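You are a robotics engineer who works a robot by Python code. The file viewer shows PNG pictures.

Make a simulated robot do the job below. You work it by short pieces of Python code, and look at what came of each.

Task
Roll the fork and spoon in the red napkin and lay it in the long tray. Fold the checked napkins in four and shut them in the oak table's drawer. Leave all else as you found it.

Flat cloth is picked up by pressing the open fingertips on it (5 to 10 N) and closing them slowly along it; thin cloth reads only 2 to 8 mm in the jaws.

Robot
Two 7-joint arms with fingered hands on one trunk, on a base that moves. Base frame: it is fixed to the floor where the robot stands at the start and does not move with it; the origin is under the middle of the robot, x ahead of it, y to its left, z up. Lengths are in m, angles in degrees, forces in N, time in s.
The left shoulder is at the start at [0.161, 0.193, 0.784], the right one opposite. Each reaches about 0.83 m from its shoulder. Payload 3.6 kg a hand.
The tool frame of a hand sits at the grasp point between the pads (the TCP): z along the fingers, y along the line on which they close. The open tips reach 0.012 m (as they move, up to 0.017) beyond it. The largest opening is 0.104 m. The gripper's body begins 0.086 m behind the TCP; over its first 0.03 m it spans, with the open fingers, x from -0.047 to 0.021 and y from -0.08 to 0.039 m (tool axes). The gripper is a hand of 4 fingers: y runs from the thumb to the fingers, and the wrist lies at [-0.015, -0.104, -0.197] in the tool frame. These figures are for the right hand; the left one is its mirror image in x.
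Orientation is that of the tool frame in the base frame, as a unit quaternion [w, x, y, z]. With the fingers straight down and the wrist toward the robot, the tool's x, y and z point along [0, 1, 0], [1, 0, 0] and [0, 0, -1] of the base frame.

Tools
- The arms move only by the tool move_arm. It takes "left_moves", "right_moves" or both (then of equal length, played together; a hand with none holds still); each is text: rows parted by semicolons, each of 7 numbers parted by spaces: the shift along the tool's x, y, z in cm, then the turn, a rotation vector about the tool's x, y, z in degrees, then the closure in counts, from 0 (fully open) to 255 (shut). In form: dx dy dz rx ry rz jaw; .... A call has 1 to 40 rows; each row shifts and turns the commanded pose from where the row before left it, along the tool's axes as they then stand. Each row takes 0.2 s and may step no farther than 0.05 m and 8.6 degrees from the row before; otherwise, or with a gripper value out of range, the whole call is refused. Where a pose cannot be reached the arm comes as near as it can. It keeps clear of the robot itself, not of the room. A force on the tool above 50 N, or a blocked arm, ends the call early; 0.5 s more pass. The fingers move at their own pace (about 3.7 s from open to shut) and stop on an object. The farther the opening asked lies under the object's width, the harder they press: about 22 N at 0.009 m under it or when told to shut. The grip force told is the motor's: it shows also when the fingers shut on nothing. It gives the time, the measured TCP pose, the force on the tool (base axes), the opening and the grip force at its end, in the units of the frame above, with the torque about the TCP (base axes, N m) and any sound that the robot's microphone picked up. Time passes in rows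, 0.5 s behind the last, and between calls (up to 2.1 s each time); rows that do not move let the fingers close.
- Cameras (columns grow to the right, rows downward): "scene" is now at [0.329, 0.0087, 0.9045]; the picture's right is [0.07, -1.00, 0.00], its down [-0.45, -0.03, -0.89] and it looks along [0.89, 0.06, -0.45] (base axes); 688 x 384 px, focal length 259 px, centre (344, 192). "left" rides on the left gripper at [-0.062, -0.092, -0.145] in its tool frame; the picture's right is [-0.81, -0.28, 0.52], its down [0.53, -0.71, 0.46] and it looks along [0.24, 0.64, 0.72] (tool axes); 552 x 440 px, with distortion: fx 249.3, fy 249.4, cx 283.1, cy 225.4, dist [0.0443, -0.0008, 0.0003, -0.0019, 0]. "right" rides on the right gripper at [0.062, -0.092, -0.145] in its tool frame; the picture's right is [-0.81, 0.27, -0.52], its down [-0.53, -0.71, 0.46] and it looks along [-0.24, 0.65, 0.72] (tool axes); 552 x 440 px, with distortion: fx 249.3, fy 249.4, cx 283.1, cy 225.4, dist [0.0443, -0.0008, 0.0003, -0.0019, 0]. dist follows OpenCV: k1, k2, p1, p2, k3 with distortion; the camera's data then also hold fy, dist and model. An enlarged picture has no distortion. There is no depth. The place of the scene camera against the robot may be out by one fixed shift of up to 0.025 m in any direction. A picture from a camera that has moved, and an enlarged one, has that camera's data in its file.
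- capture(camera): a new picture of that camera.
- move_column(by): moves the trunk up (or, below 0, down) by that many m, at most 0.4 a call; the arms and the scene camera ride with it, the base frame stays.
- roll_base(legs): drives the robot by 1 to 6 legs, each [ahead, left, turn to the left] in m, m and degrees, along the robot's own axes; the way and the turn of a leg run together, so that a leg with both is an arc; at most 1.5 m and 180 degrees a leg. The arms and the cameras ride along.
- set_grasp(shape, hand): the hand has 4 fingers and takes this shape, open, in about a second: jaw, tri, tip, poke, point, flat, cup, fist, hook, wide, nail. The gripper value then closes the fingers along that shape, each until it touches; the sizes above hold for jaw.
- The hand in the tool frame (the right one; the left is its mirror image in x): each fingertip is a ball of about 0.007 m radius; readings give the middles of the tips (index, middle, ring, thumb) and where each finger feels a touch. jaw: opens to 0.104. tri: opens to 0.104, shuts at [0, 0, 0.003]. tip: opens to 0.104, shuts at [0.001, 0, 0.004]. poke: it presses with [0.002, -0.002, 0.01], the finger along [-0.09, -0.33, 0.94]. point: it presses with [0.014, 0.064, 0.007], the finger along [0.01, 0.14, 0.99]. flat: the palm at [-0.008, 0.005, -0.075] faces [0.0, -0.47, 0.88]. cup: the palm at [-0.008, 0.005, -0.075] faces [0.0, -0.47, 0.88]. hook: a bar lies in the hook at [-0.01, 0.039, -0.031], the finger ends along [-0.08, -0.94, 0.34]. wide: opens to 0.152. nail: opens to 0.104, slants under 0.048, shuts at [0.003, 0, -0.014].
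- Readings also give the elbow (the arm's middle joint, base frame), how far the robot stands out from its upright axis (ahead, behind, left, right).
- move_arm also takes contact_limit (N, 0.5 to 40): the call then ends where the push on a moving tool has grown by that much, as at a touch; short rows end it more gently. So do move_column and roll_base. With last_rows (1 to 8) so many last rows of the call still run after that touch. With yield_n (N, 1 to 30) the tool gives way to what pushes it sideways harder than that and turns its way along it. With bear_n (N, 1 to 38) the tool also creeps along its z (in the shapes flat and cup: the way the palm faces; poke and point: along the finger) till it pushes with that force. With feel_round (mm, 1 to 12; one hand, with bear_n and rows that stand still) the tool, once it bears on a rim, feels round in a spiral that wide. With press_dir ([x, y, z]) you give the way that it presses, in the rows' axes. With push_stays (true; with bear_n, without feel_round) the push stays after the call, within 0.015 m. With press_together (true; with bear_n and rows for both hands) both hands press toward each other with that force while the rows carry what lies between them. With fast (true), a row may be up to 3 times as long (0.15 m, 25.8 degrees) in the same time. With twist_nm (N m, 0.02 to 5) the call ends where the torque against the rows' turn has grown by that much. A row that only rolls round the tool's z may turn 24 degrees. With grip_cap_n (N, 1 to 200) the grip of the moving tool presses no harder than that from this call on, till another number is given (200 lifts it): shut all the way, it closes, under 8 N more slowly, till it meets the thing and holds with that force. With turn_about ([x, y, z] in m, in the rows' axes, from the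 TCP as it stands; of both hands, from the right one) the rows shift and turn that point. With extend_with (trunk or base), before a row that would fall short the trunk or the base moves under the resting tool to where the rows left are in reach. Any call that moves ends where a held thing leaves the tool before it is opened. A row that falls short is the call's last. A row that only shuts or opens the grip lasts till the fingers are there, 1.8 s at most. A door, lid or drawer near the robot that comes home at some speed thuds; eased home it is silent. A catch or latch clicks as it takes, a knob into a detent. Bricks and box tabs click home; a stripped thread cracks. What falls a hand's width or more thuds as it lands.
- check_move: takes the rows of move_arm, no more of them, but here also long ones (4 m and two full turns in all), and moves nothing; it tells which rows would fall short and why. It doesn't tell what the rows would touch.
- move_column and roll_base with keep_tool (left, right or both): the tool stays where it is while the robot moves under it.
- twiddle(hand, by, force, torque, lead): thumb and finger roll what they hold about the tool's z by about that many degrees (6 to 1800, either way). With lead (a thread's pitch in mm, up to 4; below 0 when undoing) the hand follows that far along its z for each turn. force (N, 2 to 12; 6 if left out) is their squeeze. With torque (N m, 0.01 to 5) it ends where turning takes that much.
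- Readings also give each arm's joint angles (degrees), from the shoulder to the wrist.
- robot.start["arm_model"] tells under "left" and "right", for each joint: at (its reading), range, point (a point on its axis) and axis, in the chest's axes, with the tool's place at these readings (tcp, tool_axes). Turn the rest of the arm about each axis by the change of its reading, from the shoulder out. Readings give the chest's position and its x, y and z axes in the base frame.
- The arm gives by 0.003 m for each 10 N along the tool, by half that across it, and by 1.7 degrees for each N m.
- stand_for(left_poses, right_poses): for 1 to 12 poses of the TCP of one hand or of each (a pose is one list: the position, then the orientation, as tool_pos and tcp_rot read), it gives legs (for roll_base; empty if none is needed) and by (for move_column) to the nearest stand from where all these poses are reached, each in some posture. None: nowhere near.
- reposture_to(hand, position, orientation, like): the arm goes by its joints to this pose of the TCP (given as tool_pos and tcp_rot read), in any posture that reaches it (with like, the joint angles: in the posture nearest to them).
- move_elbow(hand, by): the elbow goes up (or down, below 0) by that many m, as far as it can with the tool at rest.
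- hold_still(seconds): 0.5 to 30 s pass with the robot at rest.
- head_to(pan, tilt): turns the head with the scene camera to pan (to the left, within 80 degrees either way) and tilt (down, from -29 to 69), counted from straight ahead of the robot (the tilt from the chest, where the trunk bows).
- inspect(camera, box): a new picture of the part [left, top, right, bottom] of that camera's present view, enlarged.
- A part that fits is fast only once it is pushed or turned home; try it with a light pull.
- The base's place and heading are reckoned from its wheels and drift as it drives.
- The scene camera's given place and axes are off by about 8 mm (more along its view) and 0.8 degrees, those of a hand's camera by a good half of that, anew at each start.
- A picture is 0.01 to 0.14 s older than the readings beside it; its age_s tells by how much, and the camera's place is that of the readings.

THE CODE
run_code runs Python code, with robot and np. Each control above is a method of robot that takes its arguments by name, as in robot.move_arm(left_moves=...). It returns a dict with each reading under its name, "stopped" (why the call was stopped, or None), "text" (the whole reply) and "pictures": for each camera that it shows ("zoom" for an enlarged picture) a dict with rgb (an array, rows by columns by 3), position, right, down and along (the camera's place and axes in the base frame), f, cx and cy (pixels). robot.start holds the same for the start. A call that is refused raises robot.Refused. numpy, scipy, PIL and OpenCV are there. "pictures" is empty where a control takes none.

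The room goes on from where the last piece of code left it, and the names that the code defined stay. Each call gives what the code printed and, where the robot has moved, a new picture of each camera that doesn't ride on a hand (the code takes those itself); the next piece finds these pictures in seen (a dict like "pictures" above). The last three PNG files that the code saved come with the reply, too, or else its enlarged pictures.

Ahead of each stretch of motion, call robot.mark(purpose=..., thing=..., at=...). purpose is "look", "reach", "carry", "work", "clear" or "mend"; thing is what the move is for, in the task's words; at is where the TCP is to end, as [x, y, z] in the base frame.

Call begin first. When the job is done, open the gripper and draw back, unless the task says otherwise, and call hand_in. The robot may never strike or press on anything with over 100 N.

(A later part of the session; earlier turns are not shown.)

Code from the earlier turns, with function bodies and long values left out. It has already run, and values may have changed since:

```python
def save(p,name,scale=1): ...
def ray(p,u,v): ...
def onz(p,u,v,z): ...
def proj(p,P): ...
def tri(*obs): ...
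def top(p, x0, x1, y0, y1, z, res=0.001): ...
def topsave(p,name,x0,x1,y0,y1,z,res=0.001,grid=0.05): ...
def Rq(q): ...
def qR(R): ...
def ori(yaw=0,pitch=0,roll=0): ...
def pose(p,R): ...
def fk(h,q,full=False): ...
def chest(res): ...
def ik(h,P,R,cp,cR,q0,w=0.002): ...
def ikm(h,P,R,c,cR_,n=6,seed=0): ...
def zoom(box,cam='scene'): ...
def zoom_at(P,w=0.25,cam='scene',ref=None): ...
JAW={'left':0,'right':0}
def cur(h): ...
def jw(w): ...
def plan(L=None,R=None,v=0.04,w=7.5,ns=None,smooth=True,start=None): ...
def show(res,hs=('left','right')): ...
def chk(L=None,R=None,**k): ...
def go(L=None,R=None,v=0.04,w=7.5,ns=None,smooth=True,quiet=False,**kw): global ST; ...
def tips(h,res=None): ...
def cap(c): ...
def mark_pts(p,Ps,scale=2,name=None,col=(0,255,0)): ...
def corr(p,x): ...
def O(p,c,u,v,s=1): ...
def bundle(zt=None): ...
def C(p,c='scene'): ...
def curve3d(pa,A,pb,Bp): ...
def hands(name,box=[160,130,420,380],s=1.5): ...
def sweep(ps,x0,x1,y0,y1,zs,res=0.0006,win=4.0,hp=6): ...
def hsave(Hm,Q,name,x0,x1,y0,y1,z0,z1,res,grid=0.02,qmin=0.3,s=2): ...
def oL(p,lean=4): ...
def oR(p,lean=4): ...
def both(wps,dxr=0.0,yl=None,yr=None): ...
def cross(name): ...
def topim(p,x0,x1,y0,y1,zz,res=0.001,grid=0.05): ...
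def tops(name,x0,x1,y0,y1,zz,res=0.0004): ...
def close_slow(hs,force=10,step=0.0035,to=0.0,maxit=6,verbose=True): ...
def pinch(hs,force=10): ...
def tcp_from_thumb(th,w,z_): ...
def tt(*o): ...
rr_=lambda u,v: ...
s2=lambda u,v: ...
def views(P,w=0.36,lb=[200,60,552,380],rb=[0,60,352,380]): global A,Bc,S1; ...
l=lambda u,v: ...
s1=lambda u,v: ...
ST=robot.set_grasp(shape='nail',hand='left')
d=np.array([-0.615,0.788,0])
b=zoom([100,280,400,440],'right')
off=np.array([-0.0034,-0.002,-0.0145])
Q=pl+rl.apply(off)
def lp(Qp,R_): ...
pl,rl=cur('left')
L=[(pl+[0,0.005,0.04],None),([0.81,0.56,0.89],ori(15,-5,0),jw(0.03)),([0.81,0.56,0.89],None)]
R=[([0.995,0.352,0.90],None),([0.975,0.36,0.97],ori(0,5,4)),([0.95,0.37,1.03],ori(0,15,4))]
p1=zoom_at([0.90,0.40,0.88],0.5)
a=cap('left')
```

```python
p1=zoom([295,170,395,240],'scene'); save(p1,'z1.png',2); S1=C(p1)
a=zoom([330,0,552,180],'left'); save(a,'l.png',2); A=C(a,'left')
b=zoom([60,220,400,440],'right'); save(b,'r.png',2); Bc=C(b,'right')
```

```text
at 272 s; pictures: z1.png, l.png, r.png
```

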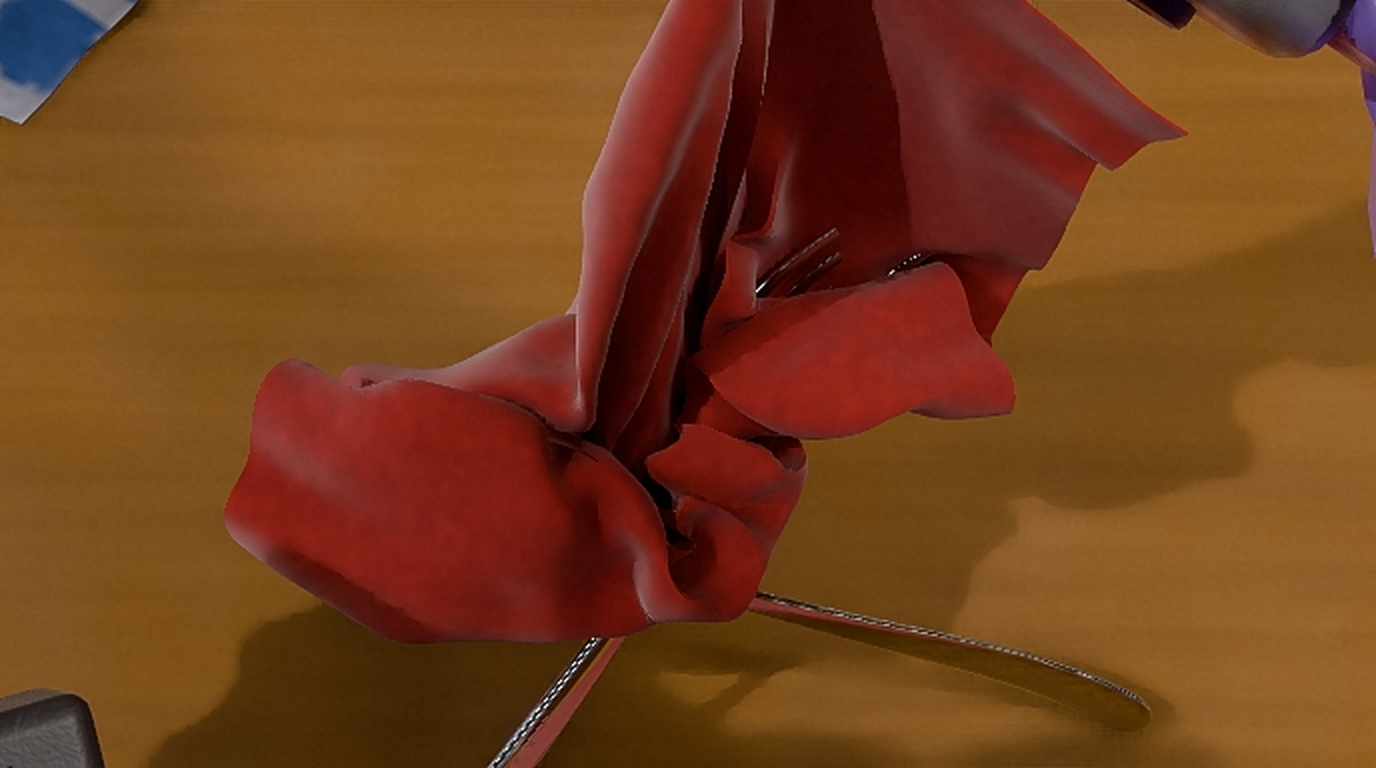

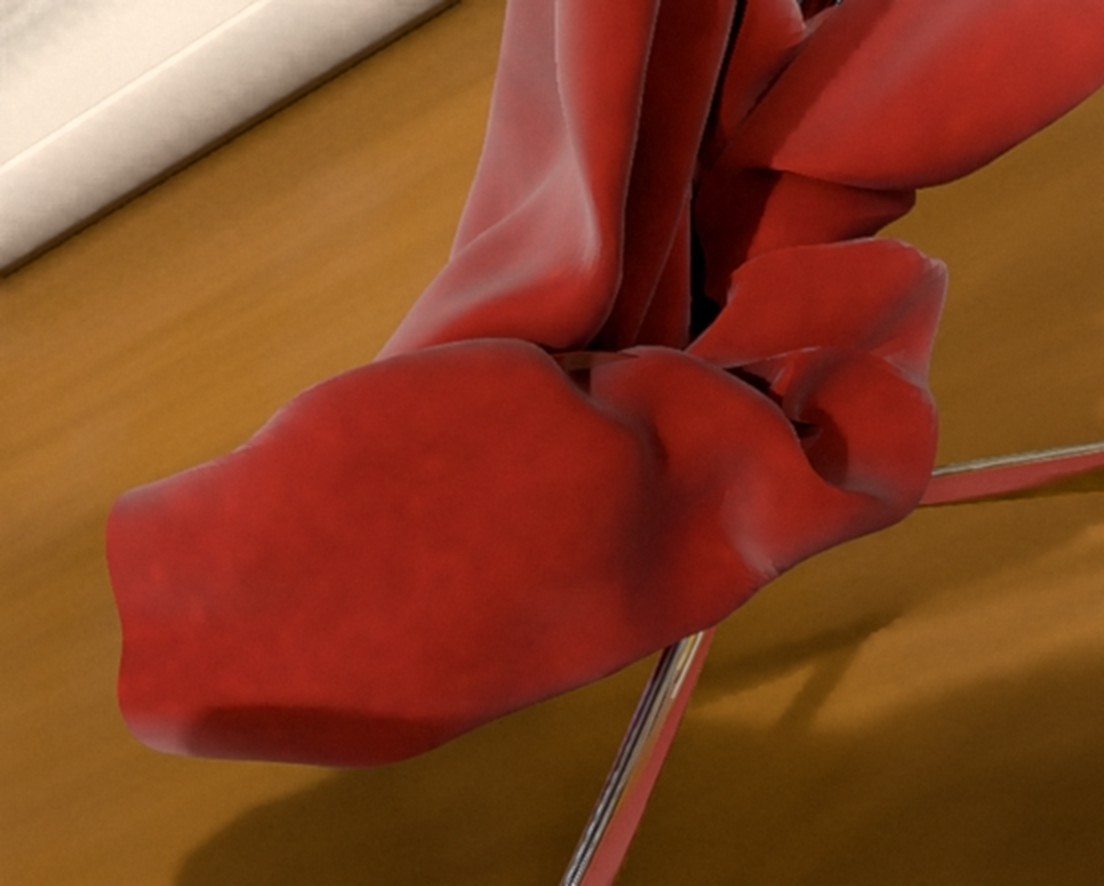

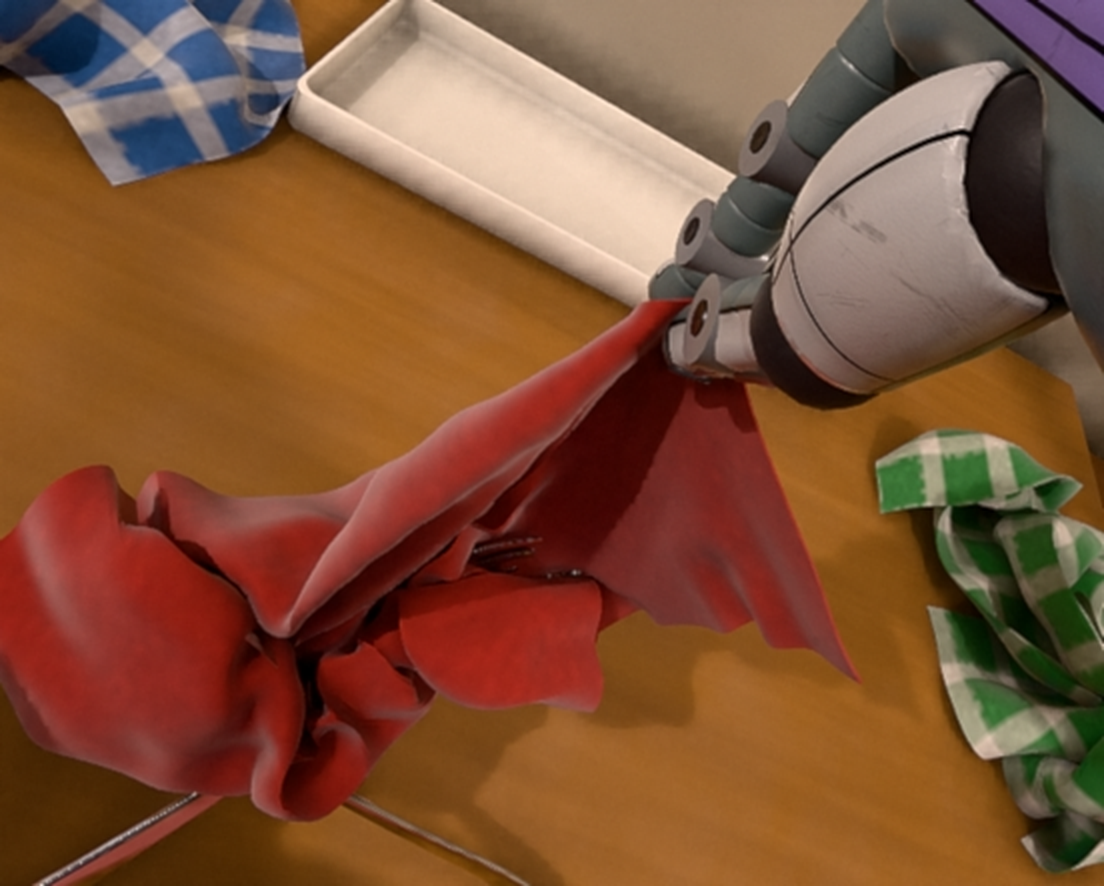

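```python
show(ST)
robot.mark(purpose='mend',thing='red napkin',at=[0.94,0.37,1.13])
R=[([0.94,0.37,1.13],ori(0,30,4))]
chk(R=R,ns=[10])
r=go(R=R,ns=[10])
r=robot.hold_still(seconds=1.0); ST=r
p1=zoom_at([0.92,0.39,0.95],0.55); save(p1,'z1.png',2); S1=C(p1)
a=cap('left'); save(a,'l.png',2); A=C(a,'left')
b=zoom([60,220,400,440],'right'); save(b,'r.png',2); Bc=C(b,'right')
```

```text
t 270.7 stopped: None
left [0.8094, 0.5601, 0.8901] ypr [15.  -4.8 -0.1] F [0.4, 0.3, 0.0] w 0.0305 g 0.0 q [25, 35, -32, 128, 9, -95, 57]
right [0.9502, 0.369, 1.0306] ypr [ 0.1 14.9  4.3] F [-0.3, -0.5, -0.9] w 0.0 g 21.4 q [62, 22, -54, 114, 10, -90, 59]
  > left joints allow a turn about the tool's z of: [250.0, -30.0]
  > right joints allow a turn about the tool's z of: [40.0, -230.0]
  > stops so far: 1, the hardest at 62 N
10 rows; every row is in reach
right fingertips at the last pose, as now bent (base frame): [[0.942, 0.377, 1.127], [0.942, 0.358, 1.126], [0.941, 0.343, 1.128], [0.937, 0.37, 1.124]]
t 274.0 stopped: None
right [0.9405, 0.3706, 1.1298] ypr [ 0.2 29.8  3.8] F [0.0, -0.5, -1.0] w 0.0 g 21.7 q [68, 22, -54, 126, 1, -96, 59]
  > right joints allow a turn about the tool's z of: [30.0, -260.0]
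  > stops so far: 1, the hardest at 62 N
at 276 s; pictures: scene, z1.png, l.png, r.png
```

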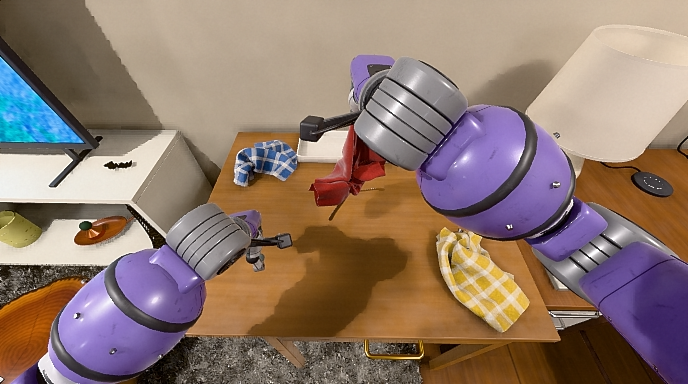

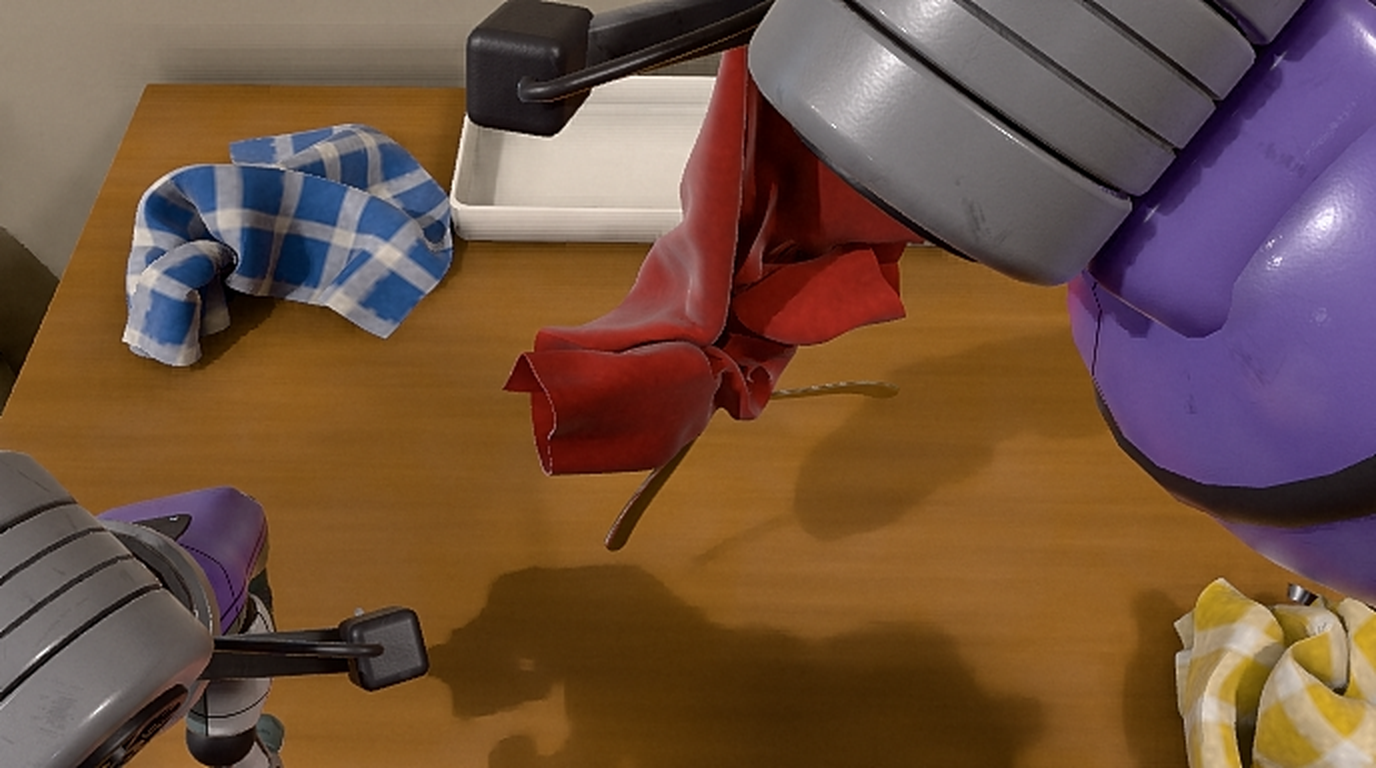

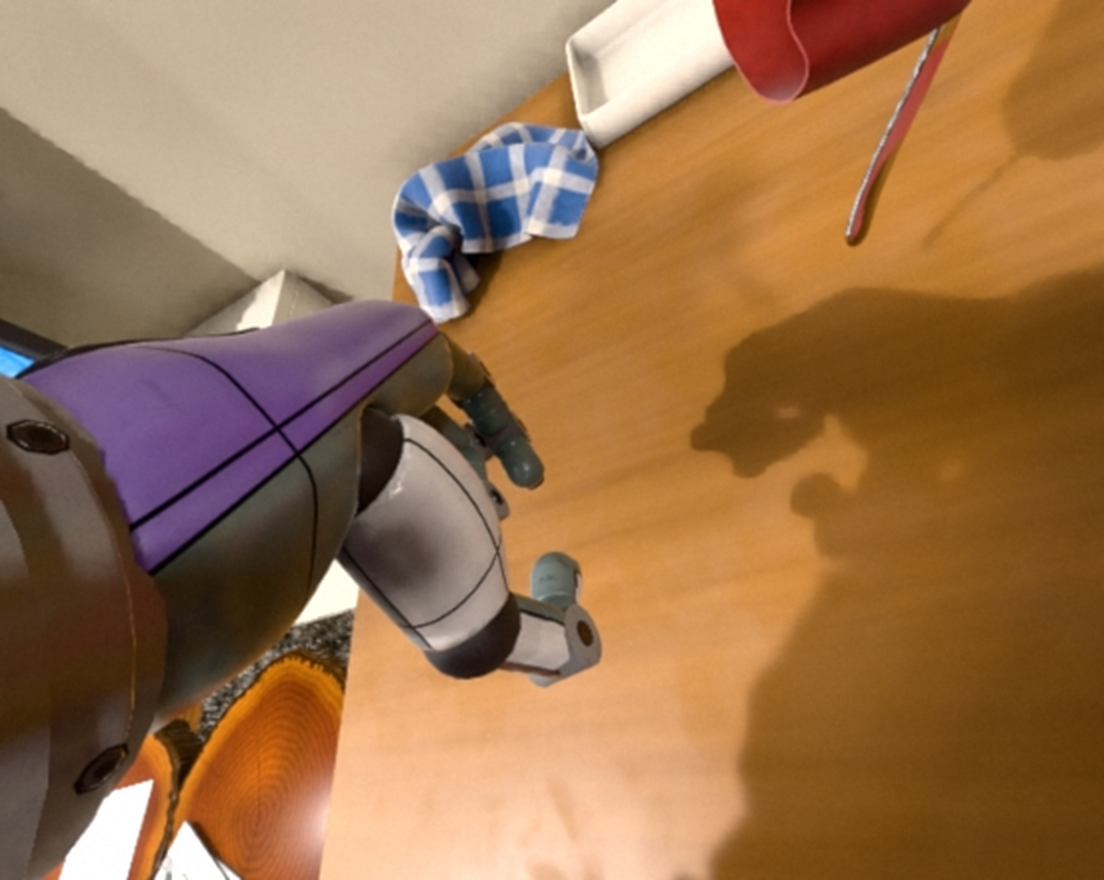

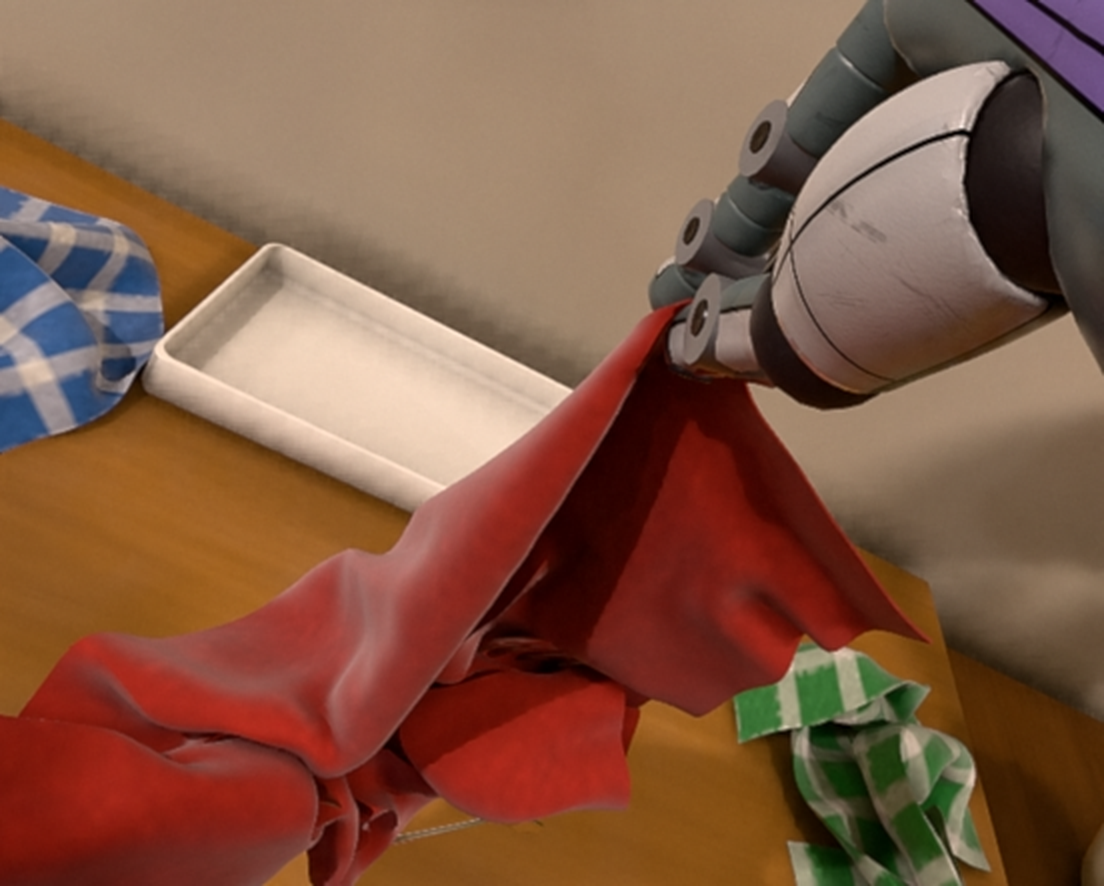

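```python
l=lambda u,v:(A,u/2,v/2); s1=lambda u,v:(S1,u/2,v/2)
print('fork end',tt(l(853,242),s1(611,549)))
def line2(pa,a1,a2,pb,b1,b2):
    # 3D points of pixels a1,a2 (camera pa) on the plane through camera pb's line b1-b2
    o,d1=ray(pb,*b1); _,d2=ray(pb,*b2); n=np.cross(d1,d2); n/=np.linalg.norm(n); out=[]
    for a in (a1,a2):
        oa,da=ray(pa,*a); out.append(oa+da*((o-oa)@n)/(da@n))
    return np.round(out,4)
print(line2(A,(868/2,195/2),(942/2,30/2),S1,(628/2,515/2),(680/2,455/2)))
print('sleeve bottom',tt(l(785,100),s1(548,474)))
p2=zoom([295,150,405,230],'scene'); save(p2,'z2.png',2); S2=C(p2)
```

```text
fork end ([0.8994, 0.4306, 0.8651], [0.0011, 0.0011])
[[0.9102 0.4224 0.8746]
 [0.9439 0.3885 0.8953]]
sleeve bottom ([0.88, 0.4504, 0.9469], [0.0004, 0.0004])
at 278 s; pictures: z2.png
```

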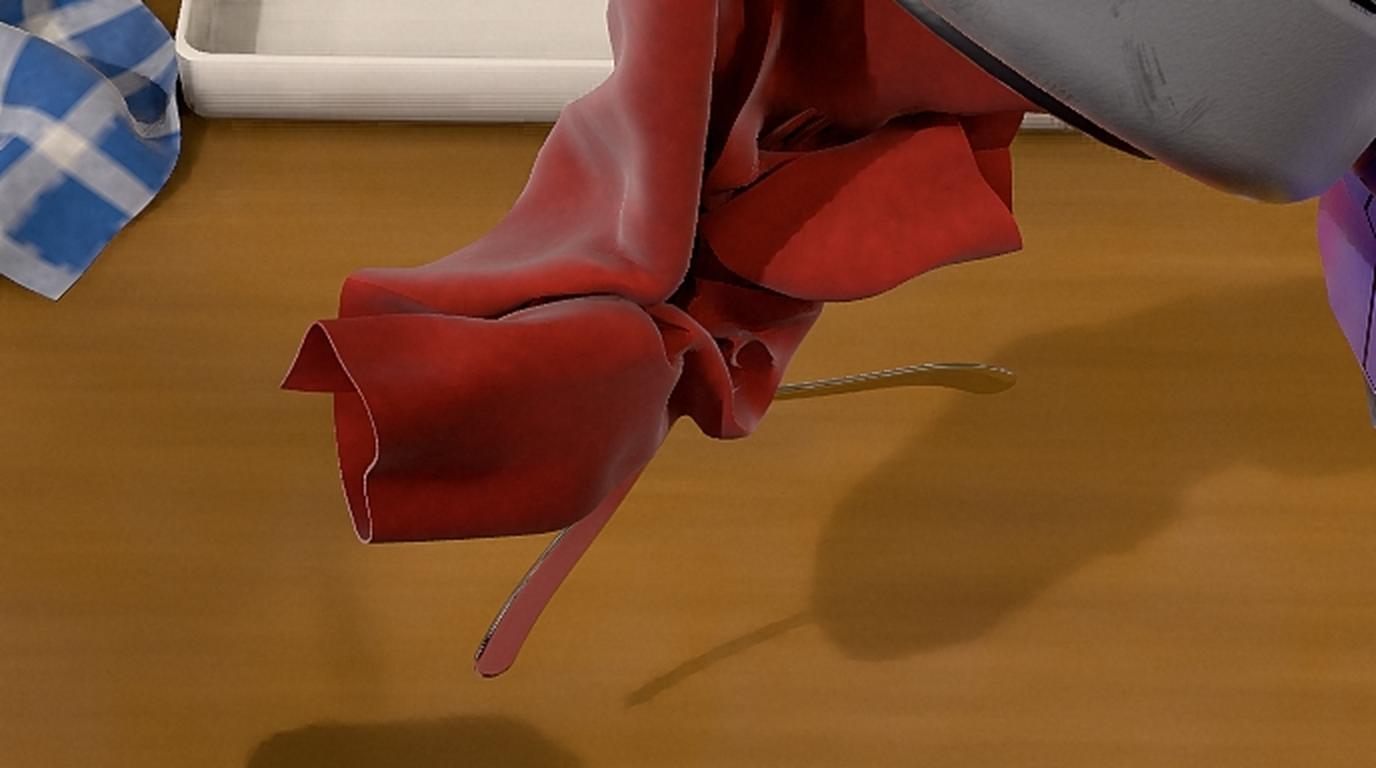

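```python
robot.mark(purpose='mend',thing='red napkin corner',at=[0.85,0.50,0.97])
ST=robot.set_grasp(shape='jaw',hand='left'); JAW['left']=0
L=[([0.83,0.54,0.95],ori(25,0,-22),jw(0.06)),([0.845,0.505,0.97],ori(35,0,-38),jw(0.04))]
R=[([0.94,0.37,1.10],ori(0,25,13)),([0.94,0.37,1.078],ori(0,20,22))]
chk(L=L,R=R,ns=[5,5])
r=go(L=L,R=R,ns=[5,5],grip_cap_n=200)
ST=robot.hold_still(seconds=0.8)
p1=zoom_at([0.91,0.42,0.92],0.3); save(p1,'z1.png',2); S1=C(p1)
a=zoom([230,100,500,350],'left'); save(a,'l.png',2); A=C(a,'left')
```

```text
10 rows; every row is in reach
left fingertips at the last pose, as now bent (base frame): [[0.896, 0.533, 0.971], [0.887, 0.541, 0.96], [0.875, 0.55, 0.952], [0.797, 0.47, 0.969]]
right fingertips at the last pose, as now bent (base frame): [[0.94, 0.377, 1.077], [0.942, 0.359, 1.071], [0.943, 0.344, 1.068], [0.935, 0.37, 1.073]]
t 282.0 stopped: None
left [0.8445, 0.5048, 0.971] ypr [ 35.   -0.  -37.8] F [0.7, 0.2, 0.4] w 0.0398 g 0.1 q [14, 24, -20, 138, 0, -79, 80]
right [0.9397, 0.3701, 1.0778] ypr [-0.4 20.1 22.2] F [0.0, -0.5, -1.1] w 0.0 g 22.3 q [57, 30, -45, 124, 17, -76, 64]
  > left joints allow a turn about the tool's z of: [350.0, -40.0]
  > right joints allow a turn about the tool's z of: [50.0, -230.0]
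  > stops so far: 1, the hardest at 62 N
at 283 s; pictures: scene, z1.png, l.png
```

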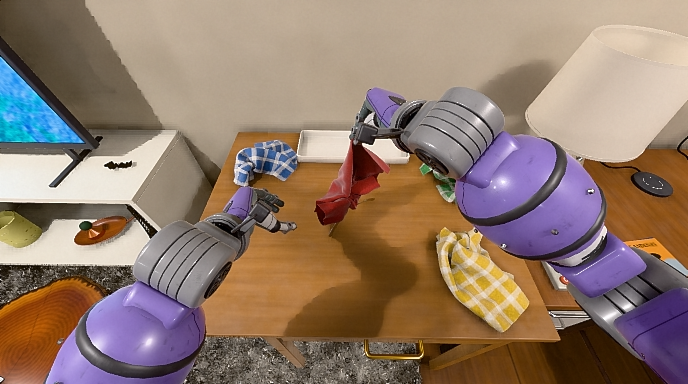

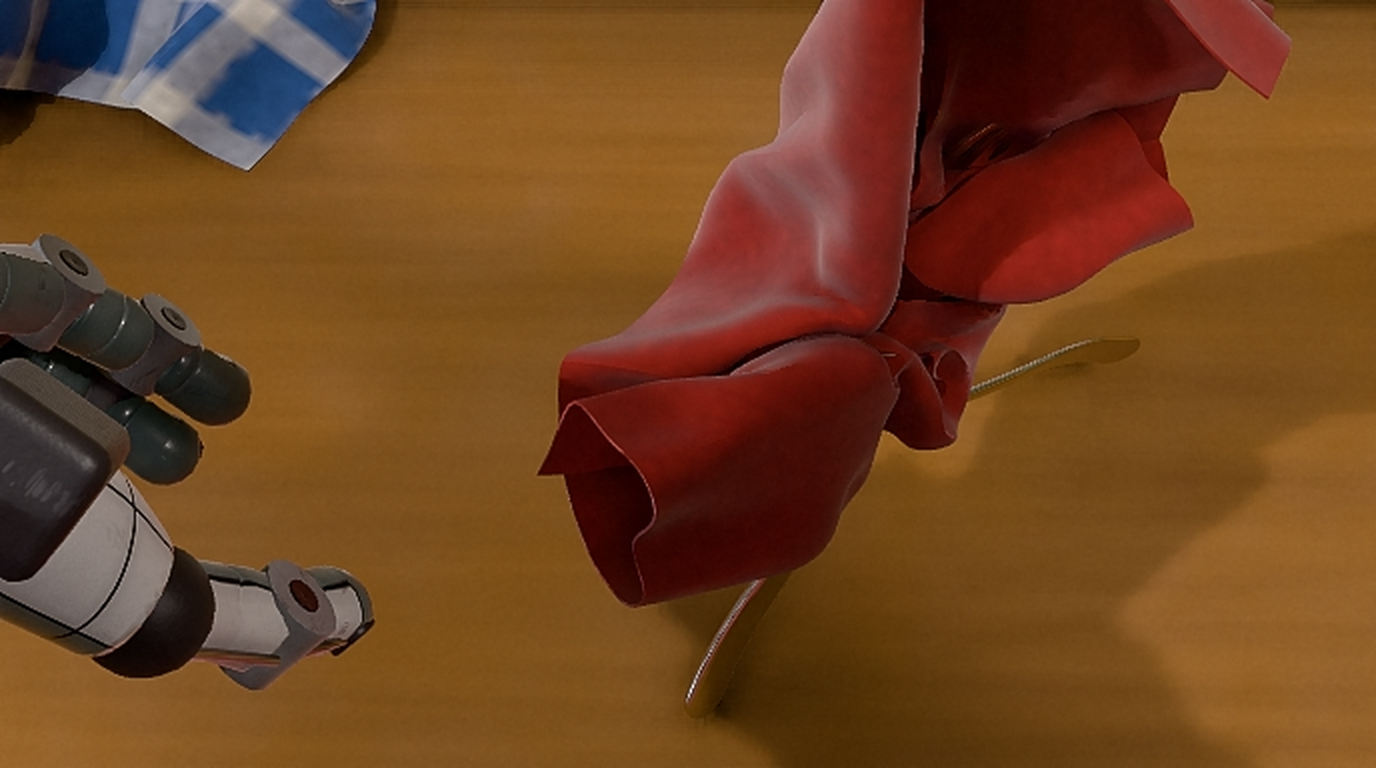

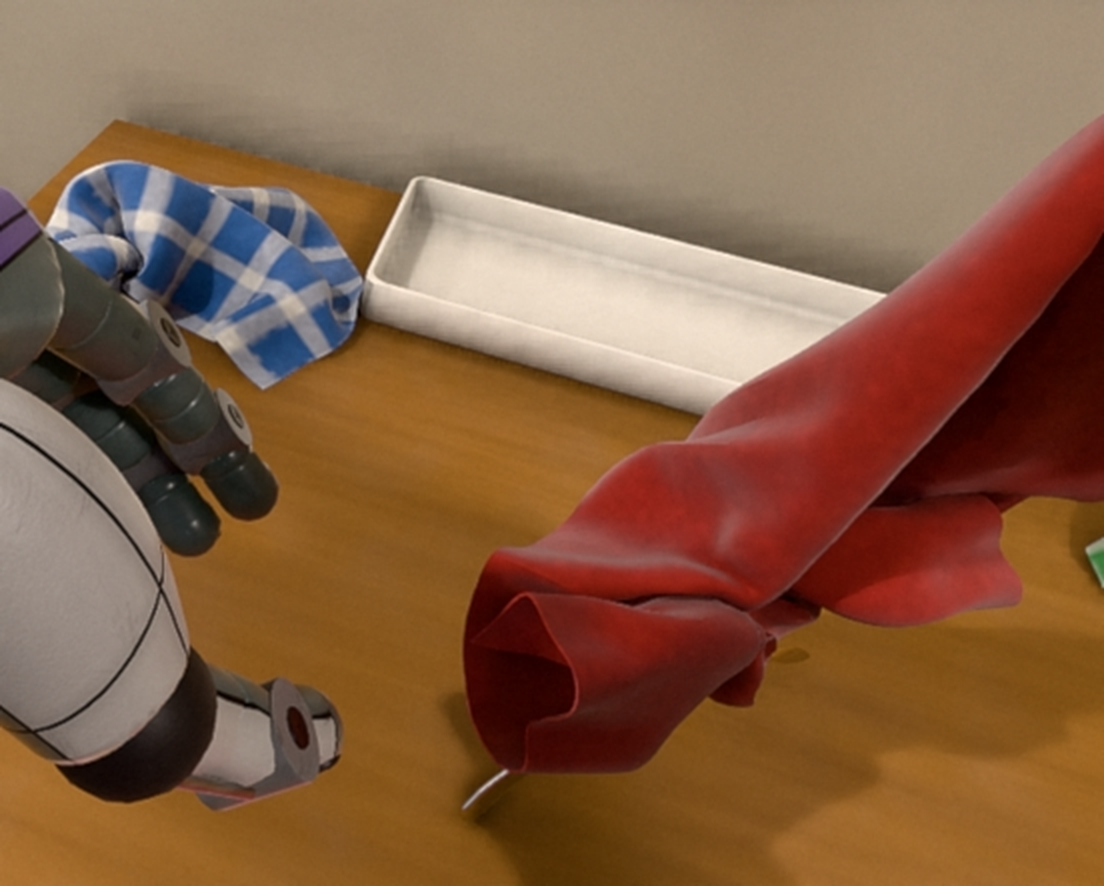

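```python
show(ST)
print('apex',tt(l(525,594),s1(577,403)))
print('corner',tt(l(472,641),s1(538,474)))
print('front mid',tt(l(577,700),s1(653,510)))
print('bottom',tt(l(512,770),s1(635,605)))
print('back top',tt(l(495,551),s1(566,356)))
print('rim top',tt(l(700,598),s1(810,338)))
print('fork end',tt(l(467,818),s1(698,716)))
```

```text
t 282.9 stopped: None
left [0.8445, 0.5049, 0.9708] ypr [ 34.9  -0.1 -37.8] F [0.4, 0.1, 0.2] w 0.0393 g 0.1 q [14, 24, -20, 138, 0, -79, 80]
right [0.9399, 0.3703, 1.078] ypr [-0.4 20.1 22.2] F [-0.3, -0.4, -0.9] w 0.0 g 22.6 q [57, 29, -45, 124, 17, -76, 64]
  > left_mean force: [0.37, 0.12, 0.3]
  > right_mean force: [-0.37, -0.43, -0.92]
  > stops so far: 1, the hardest at 62 N
apex ([0.8857, 0.446, 0.9464], [0.0003, 0.0003])
corner ([0.8758, 0.4544, 0.935], [0.0003, 0.0003])
front mid ([0.8648, 0.4296, 0.9396], [0.0008, 0.0008])
bottom ([0.8605, 0.4349, 0.9087], [0.0, 0.0])
back top ([0.9145, 0.4519, 0.9251], [0.0004, 0.0004])
rim top ([0.9153, 0.3979, 0.9308], [0.0003, 0.0003])
fork end ([0.8921, 0.4266, 0.8074], [0.0003, 0.0003])
at 283 s; pictures: none, as the robot has not moved
```

```python
Rg=ori(40,0,-38); zt=Rg.apply([0,0,1]); G=np.array([0.8825,0.4315,0.937])
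robot.mark(purpose='mend',thing='red napkin corner',at=G.tolist())
L=[(G-0.03*zt,Rg,jw(0.037)),(G,Rg)]
chk(L=L,ns=[4,4])
r=go(L=L,ns=[4,4])
a=zoom([200,170,450,400],'left'); save(a,'l0.png',1.5)
r=go(L=[(None,None,255),(None,None)],ns=[1,2],smooth=False)
a=zoom([200,170,450,400],'left'); save(a,'l.png',1.5)
p1=zoom_at([0.91,0.42,0.92],0.3); save(p1,'z1.png',2); S1=C(p1)
```

```text
8 rows; every row is in reach
left fingertips at the last pose, as now bent (base frame): [[0.908, 0.443, 0.937], [0.9, 0.454, 0.927], [0.89, 0.465, 0.92], [0.863, 0.412, 0.934]]
t 285.0 stopped: None
left [0.883, 0.4312, 0.937] ypr [ 39.8   0.2 -38.1] F [0.2, 0.0, 0.8] w 0.037 g 0.1 q [21, 12, -33, 123, -16, -78, 88]
  > left joints allow a turn about the tool's z of: [360.0, -60.0]
  > stops so far: 1, the hardest at 62 N
t 287.3 stopped: None
left [0.883, 0.4311, 0.9367] ypr [ 39.9   0.2 -37.9] F [0.1, 0.1, 0.8] w 0.0 g 21.9 q [21, 12, -33, 123, -17, -78, 88]
  > left_mean force: [0.22, 0.0, 0.67]
  > right_mean force: [-0.41, -0.36, -1.04]
  > left joints allow a turn about the tool's z of: [360.0, -60.0]
  > stops so far: 1, the hardest at 62 N
at 287 s; pictures: scene, l0.png, l.png, z1.png
```

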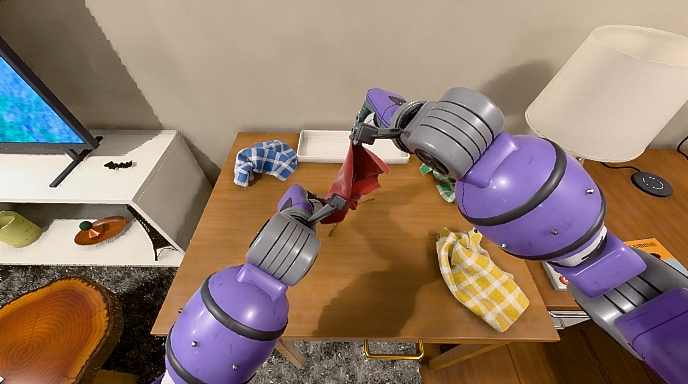

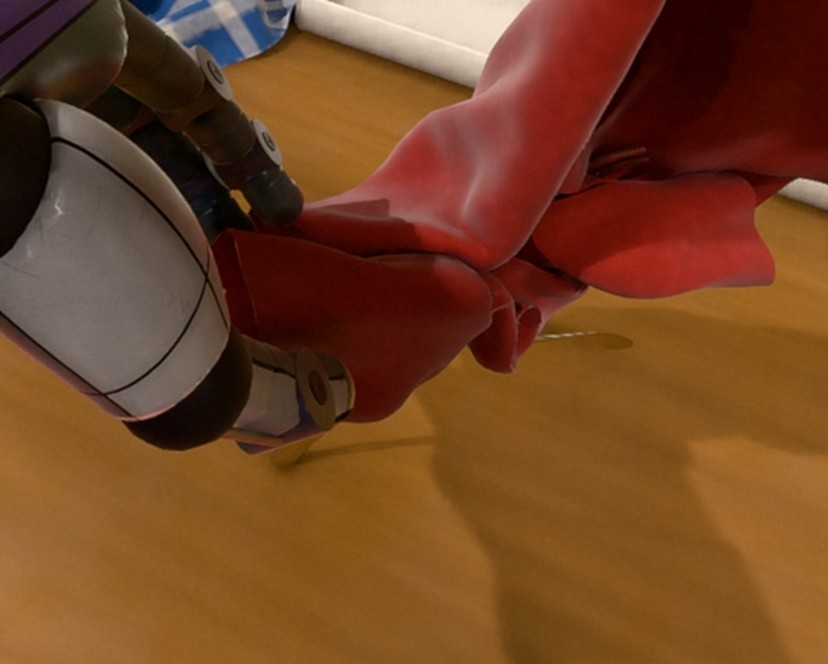

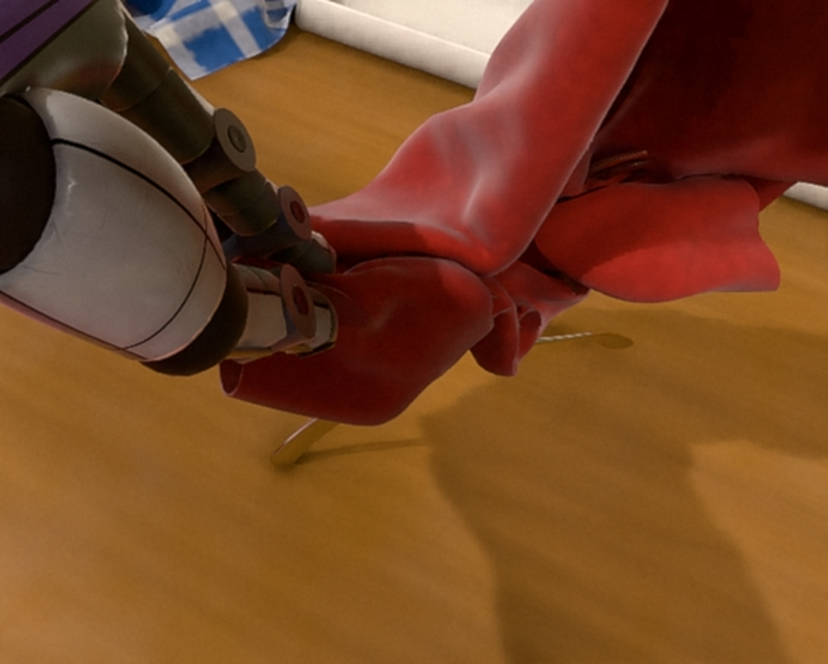

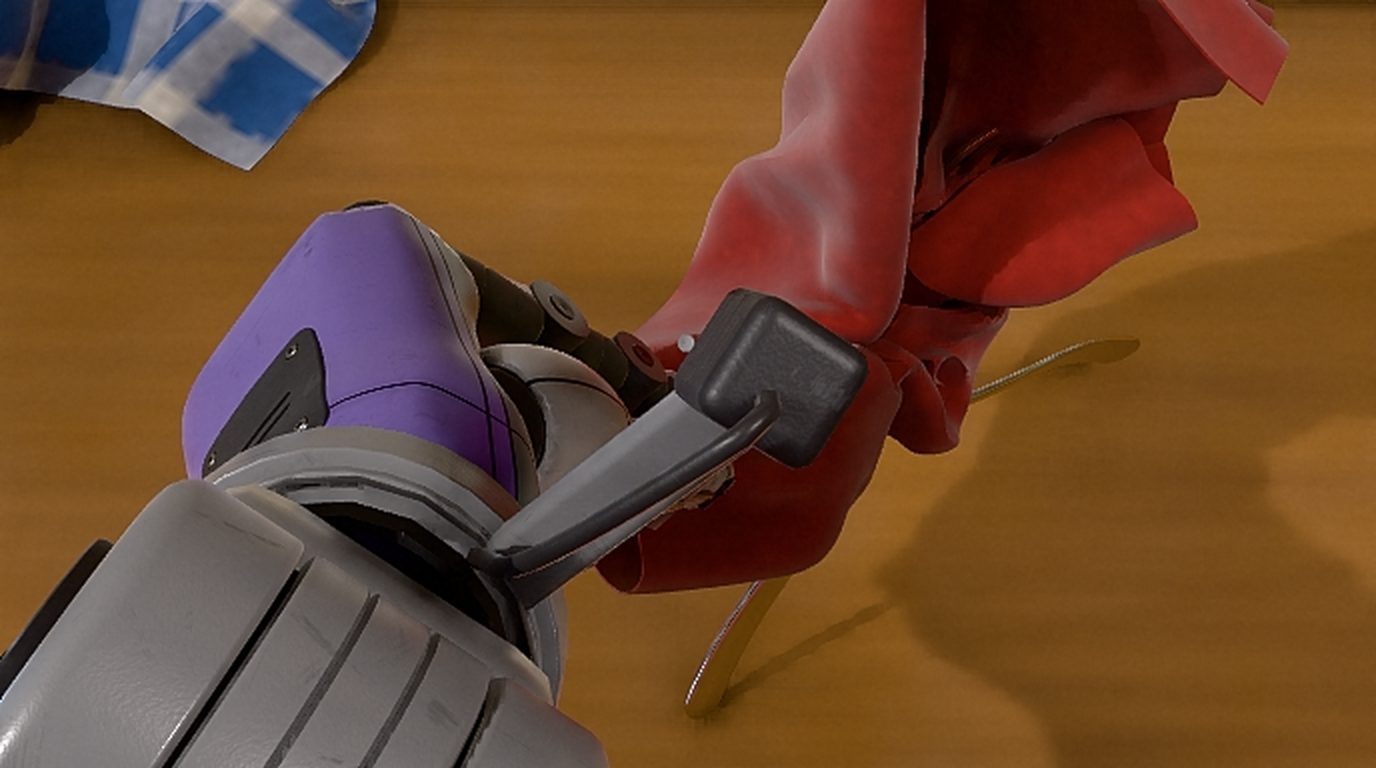

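```python
robot.mark(purpose='mend',thing='red napkin corner',at=[0.80,0.44,0.93])
L=[([0.865,0.425,0.955],None),([0.82,0.425,0.945],ori(25,-10,-30)),([0.79,0.44,0.92],ori(15,-20,-25))]
R=[([0.95,0.372,1.068],None),([0.985,0.378,1.03],ori(0,15,18)),([1.01,0.38,0.99],ori(0,10,14))]
chk(L=L,R=R,ns=[4,5,5])
r=go(L=L,R=R,ns=[4,5,5],contact_limit=4)
p1=zoom_at([0.89,0.41,0.90],0.4); save(p1,'z1.png',2); S1=C(p1)
a=zoom([200,60,552,380],'left'); save(a,'l.png',2); A=C(a,'left')
b=zoom([0,200,380,440],'right'); save(b,'r.png',2); Bc=C(b,'right')
```

```text
14 rows; every row is in reach
left fingertips at the last pose, as now bent (base frame): [[0.796, 0.433, 0.917], [0.787, 0.444, 0.913], [0.78, 0.463, 0.909], [0.782, 0.434, 0.92]]
right fingertips at the last pose, as now bent (base frame): [[1.011, 0.386, 0.989], [1.011, 0.368, 0.984], [1.011, 0.353, 0.984], [1.005, 0.379, 0.986]]
t 293.1 stopped: stopped in row 14 (left hand): the force on the tool changed by as much as was asked; the commanded pose now lies on the row's line, as far along as the tool got
left [0.7959, 0.4366, 0.9254] ypr [ 16.8 -17.9 -25.9] F [2.6, -0.3, 0.4] w 0.0 g 21.8 q [24, 20, -27, 130, 20, -95, 68]
right [1.0056, 0.3801, 0.9963] ypr [ 0.1 10.8 14.7] F [-2.5, 0.0, -1.4] w 0.0 g 22.0 q [62, 21, -50, 98, 19, -71, 58]
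  > left joints allow a turn about the tool's z of: [250.0, -80.0]
  > right joints allow a turn about the tool's z of: [130.0, -130.0]
  > stops so far: 1, the hardest at 62 N
  > stopped in row 14 (left hand): the force on the tool changed by as much as was asked; the commanded pose now lies on the row's line, as far along as the tool got
at 294 s; pictures: scene, z1.png, l.png, r.png
```

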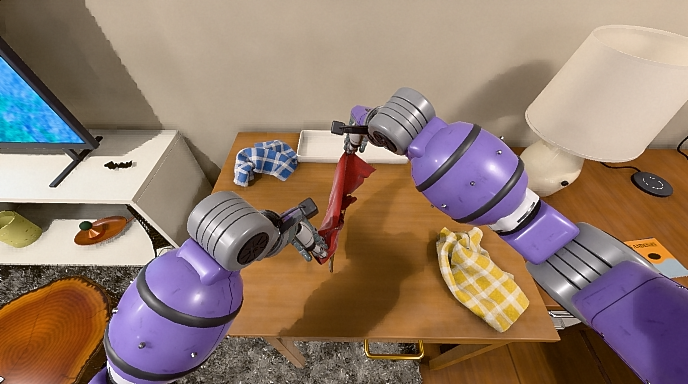

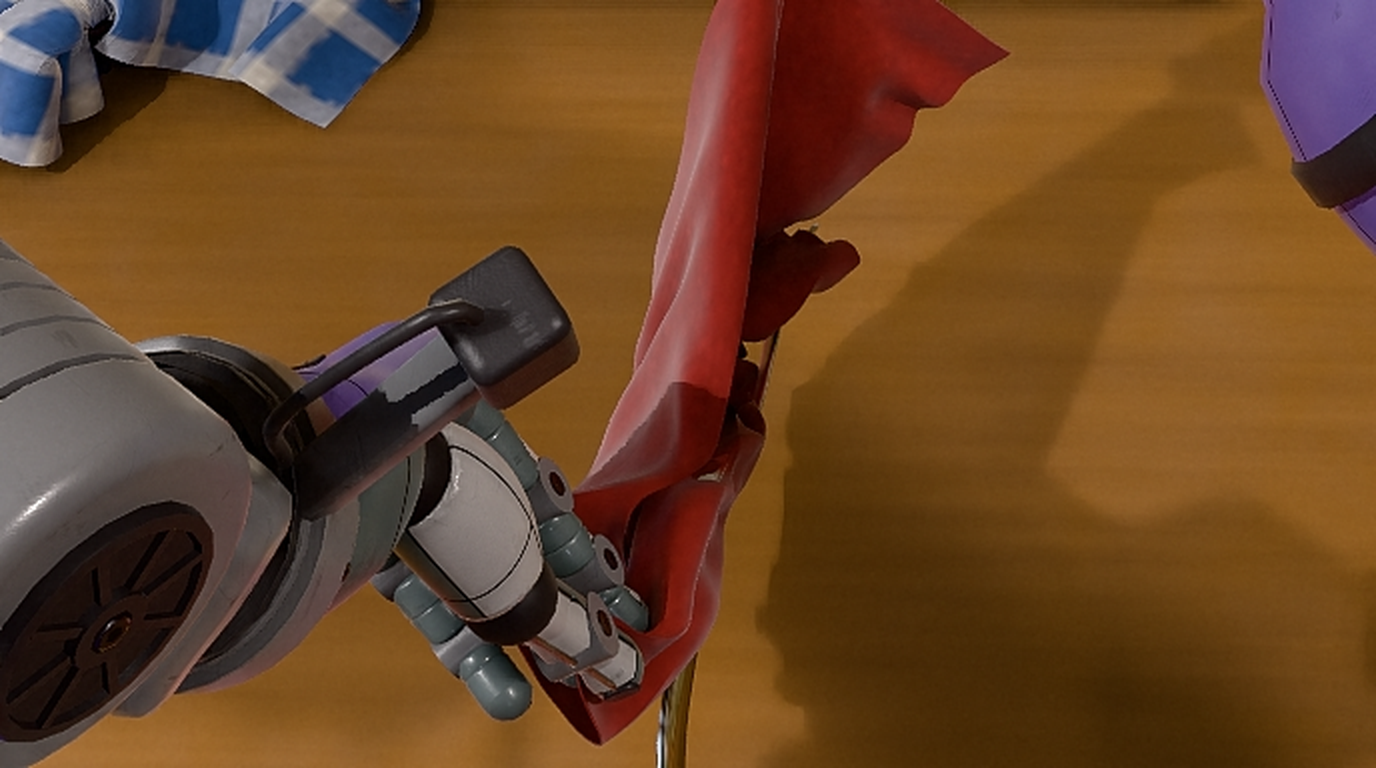

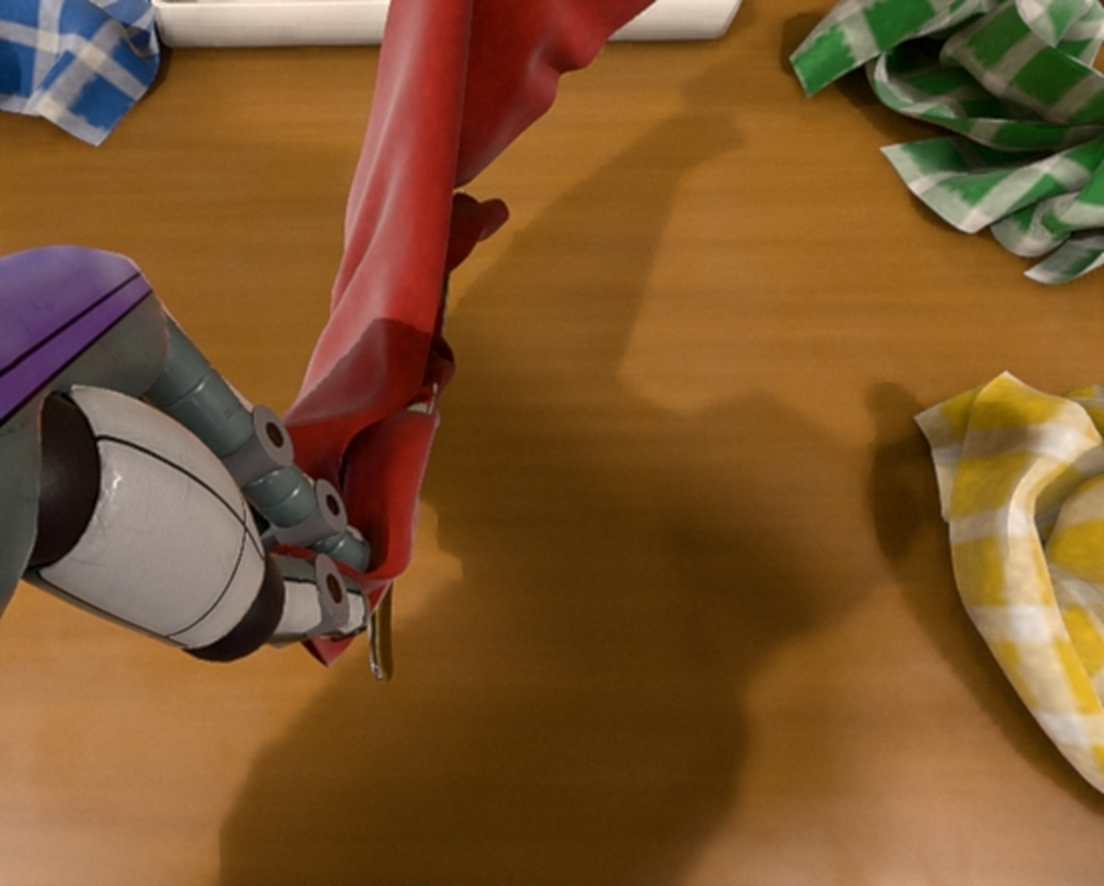

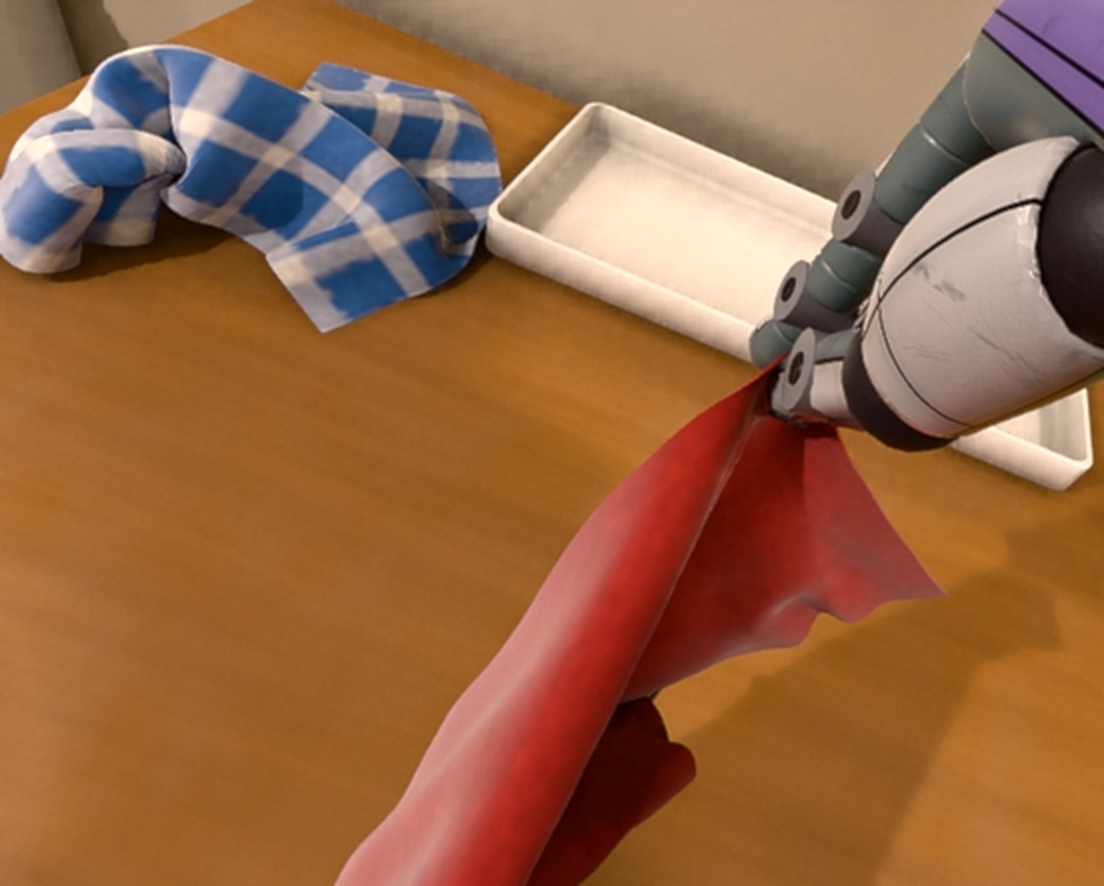

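```python
robot.mark(purpose='mend',thing='red napkin',at=[0.84,0.47,0.85])
L=[([0.825,0.44,0.88],ori(12,-15,-20)),([0.835,0.455,0.858],ori(10,-10,-15)),([0.84,0.475,0.848],ori(8,-8,-12))]
R=[([1.03,0.375,0.93],ori(0,8,10)),([1.04,0.38,0.87],ori(0,5,8)),([1.045,0.39,0.83],ori(0,3,6))]
chk(L=L,R=R,ns=[4,4,4])
r=go(L=L,R=R,ns=[4,4,4],contact_limit=6)
r=go(R=[(None,None,jw(0.03))],ns=[1],quiet=True)
R=[([1.045,0.375,0.875],None,jw(0.04)),([0.95,0.27,0.91],ori(0,0,8),jw(0.044))]
r=go(R=R,ns=[3,5])
p1=zoom_at([0.92,0.42,0.82],0.45); save(p1,'z1.png',2); S1=C(p1)
a=zoom([200,60,552,380],'left'); save(a,'l.png',2); A=C(a,'left')
b=zoom([0,100,300,400],'right'); save(b,'r.png',2); Bc=C(b,'right')
```

```text
12 rows; every row is in reach
left fingertips at the last pose, as now bent (base frame): [[0.843, 0.467, 0.844], [0.837, 0.48, 0.842], [0.834, 0.5, 0.842], [0.83, 0.471, 0.845]]
right fingertips at the last pose, as now bent (base frame): [[1.047, 0.395, 0.827], [1.046, 0.376, 0.826], [1.046, 0.361, 0.828], [1.04, 0.388, 0.827]]
t 301.3 stopped: None
left [0.8389, 0.4743, 0.8481] ypr [  7.9  -8.1 -12.1] F [1.5, -0.5, 0.0] w 0.0 g 22.5 q [27, 25, -34, 115, 12, -80, 54]
right [1.0456, 0.3889, 0.8306] ypr [0.3 3.4 6.2] F [-1.7, 0.2, 0.2] w 0.0 g 22.7 q [63, 7, -57, 58, 14, -52, 52]
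  > left joints allow a turn about the tool's z of: [190.0, -70.0]
  > right joints allow a turn about the tool's z of: [50.0, -40.0]
  > stops so far: 1, the hardest at 62 N
t 304.6 stopped: None
right [0.9496, 0.2703, 0.9096] ypr [-0.3  0.5  8.1] F [-0.2, -0.3, 0.0] w 0.0441 g 0.0 q [53, 36, -49, 103, 26, -71, 53]
  > right joints allow a turn about the tool's z of: [70.0, -140.0]
  > stops so far: 1, the hardest at 62 N
at 305 s; pictures: scene, z1.png, l.png, r.png
```

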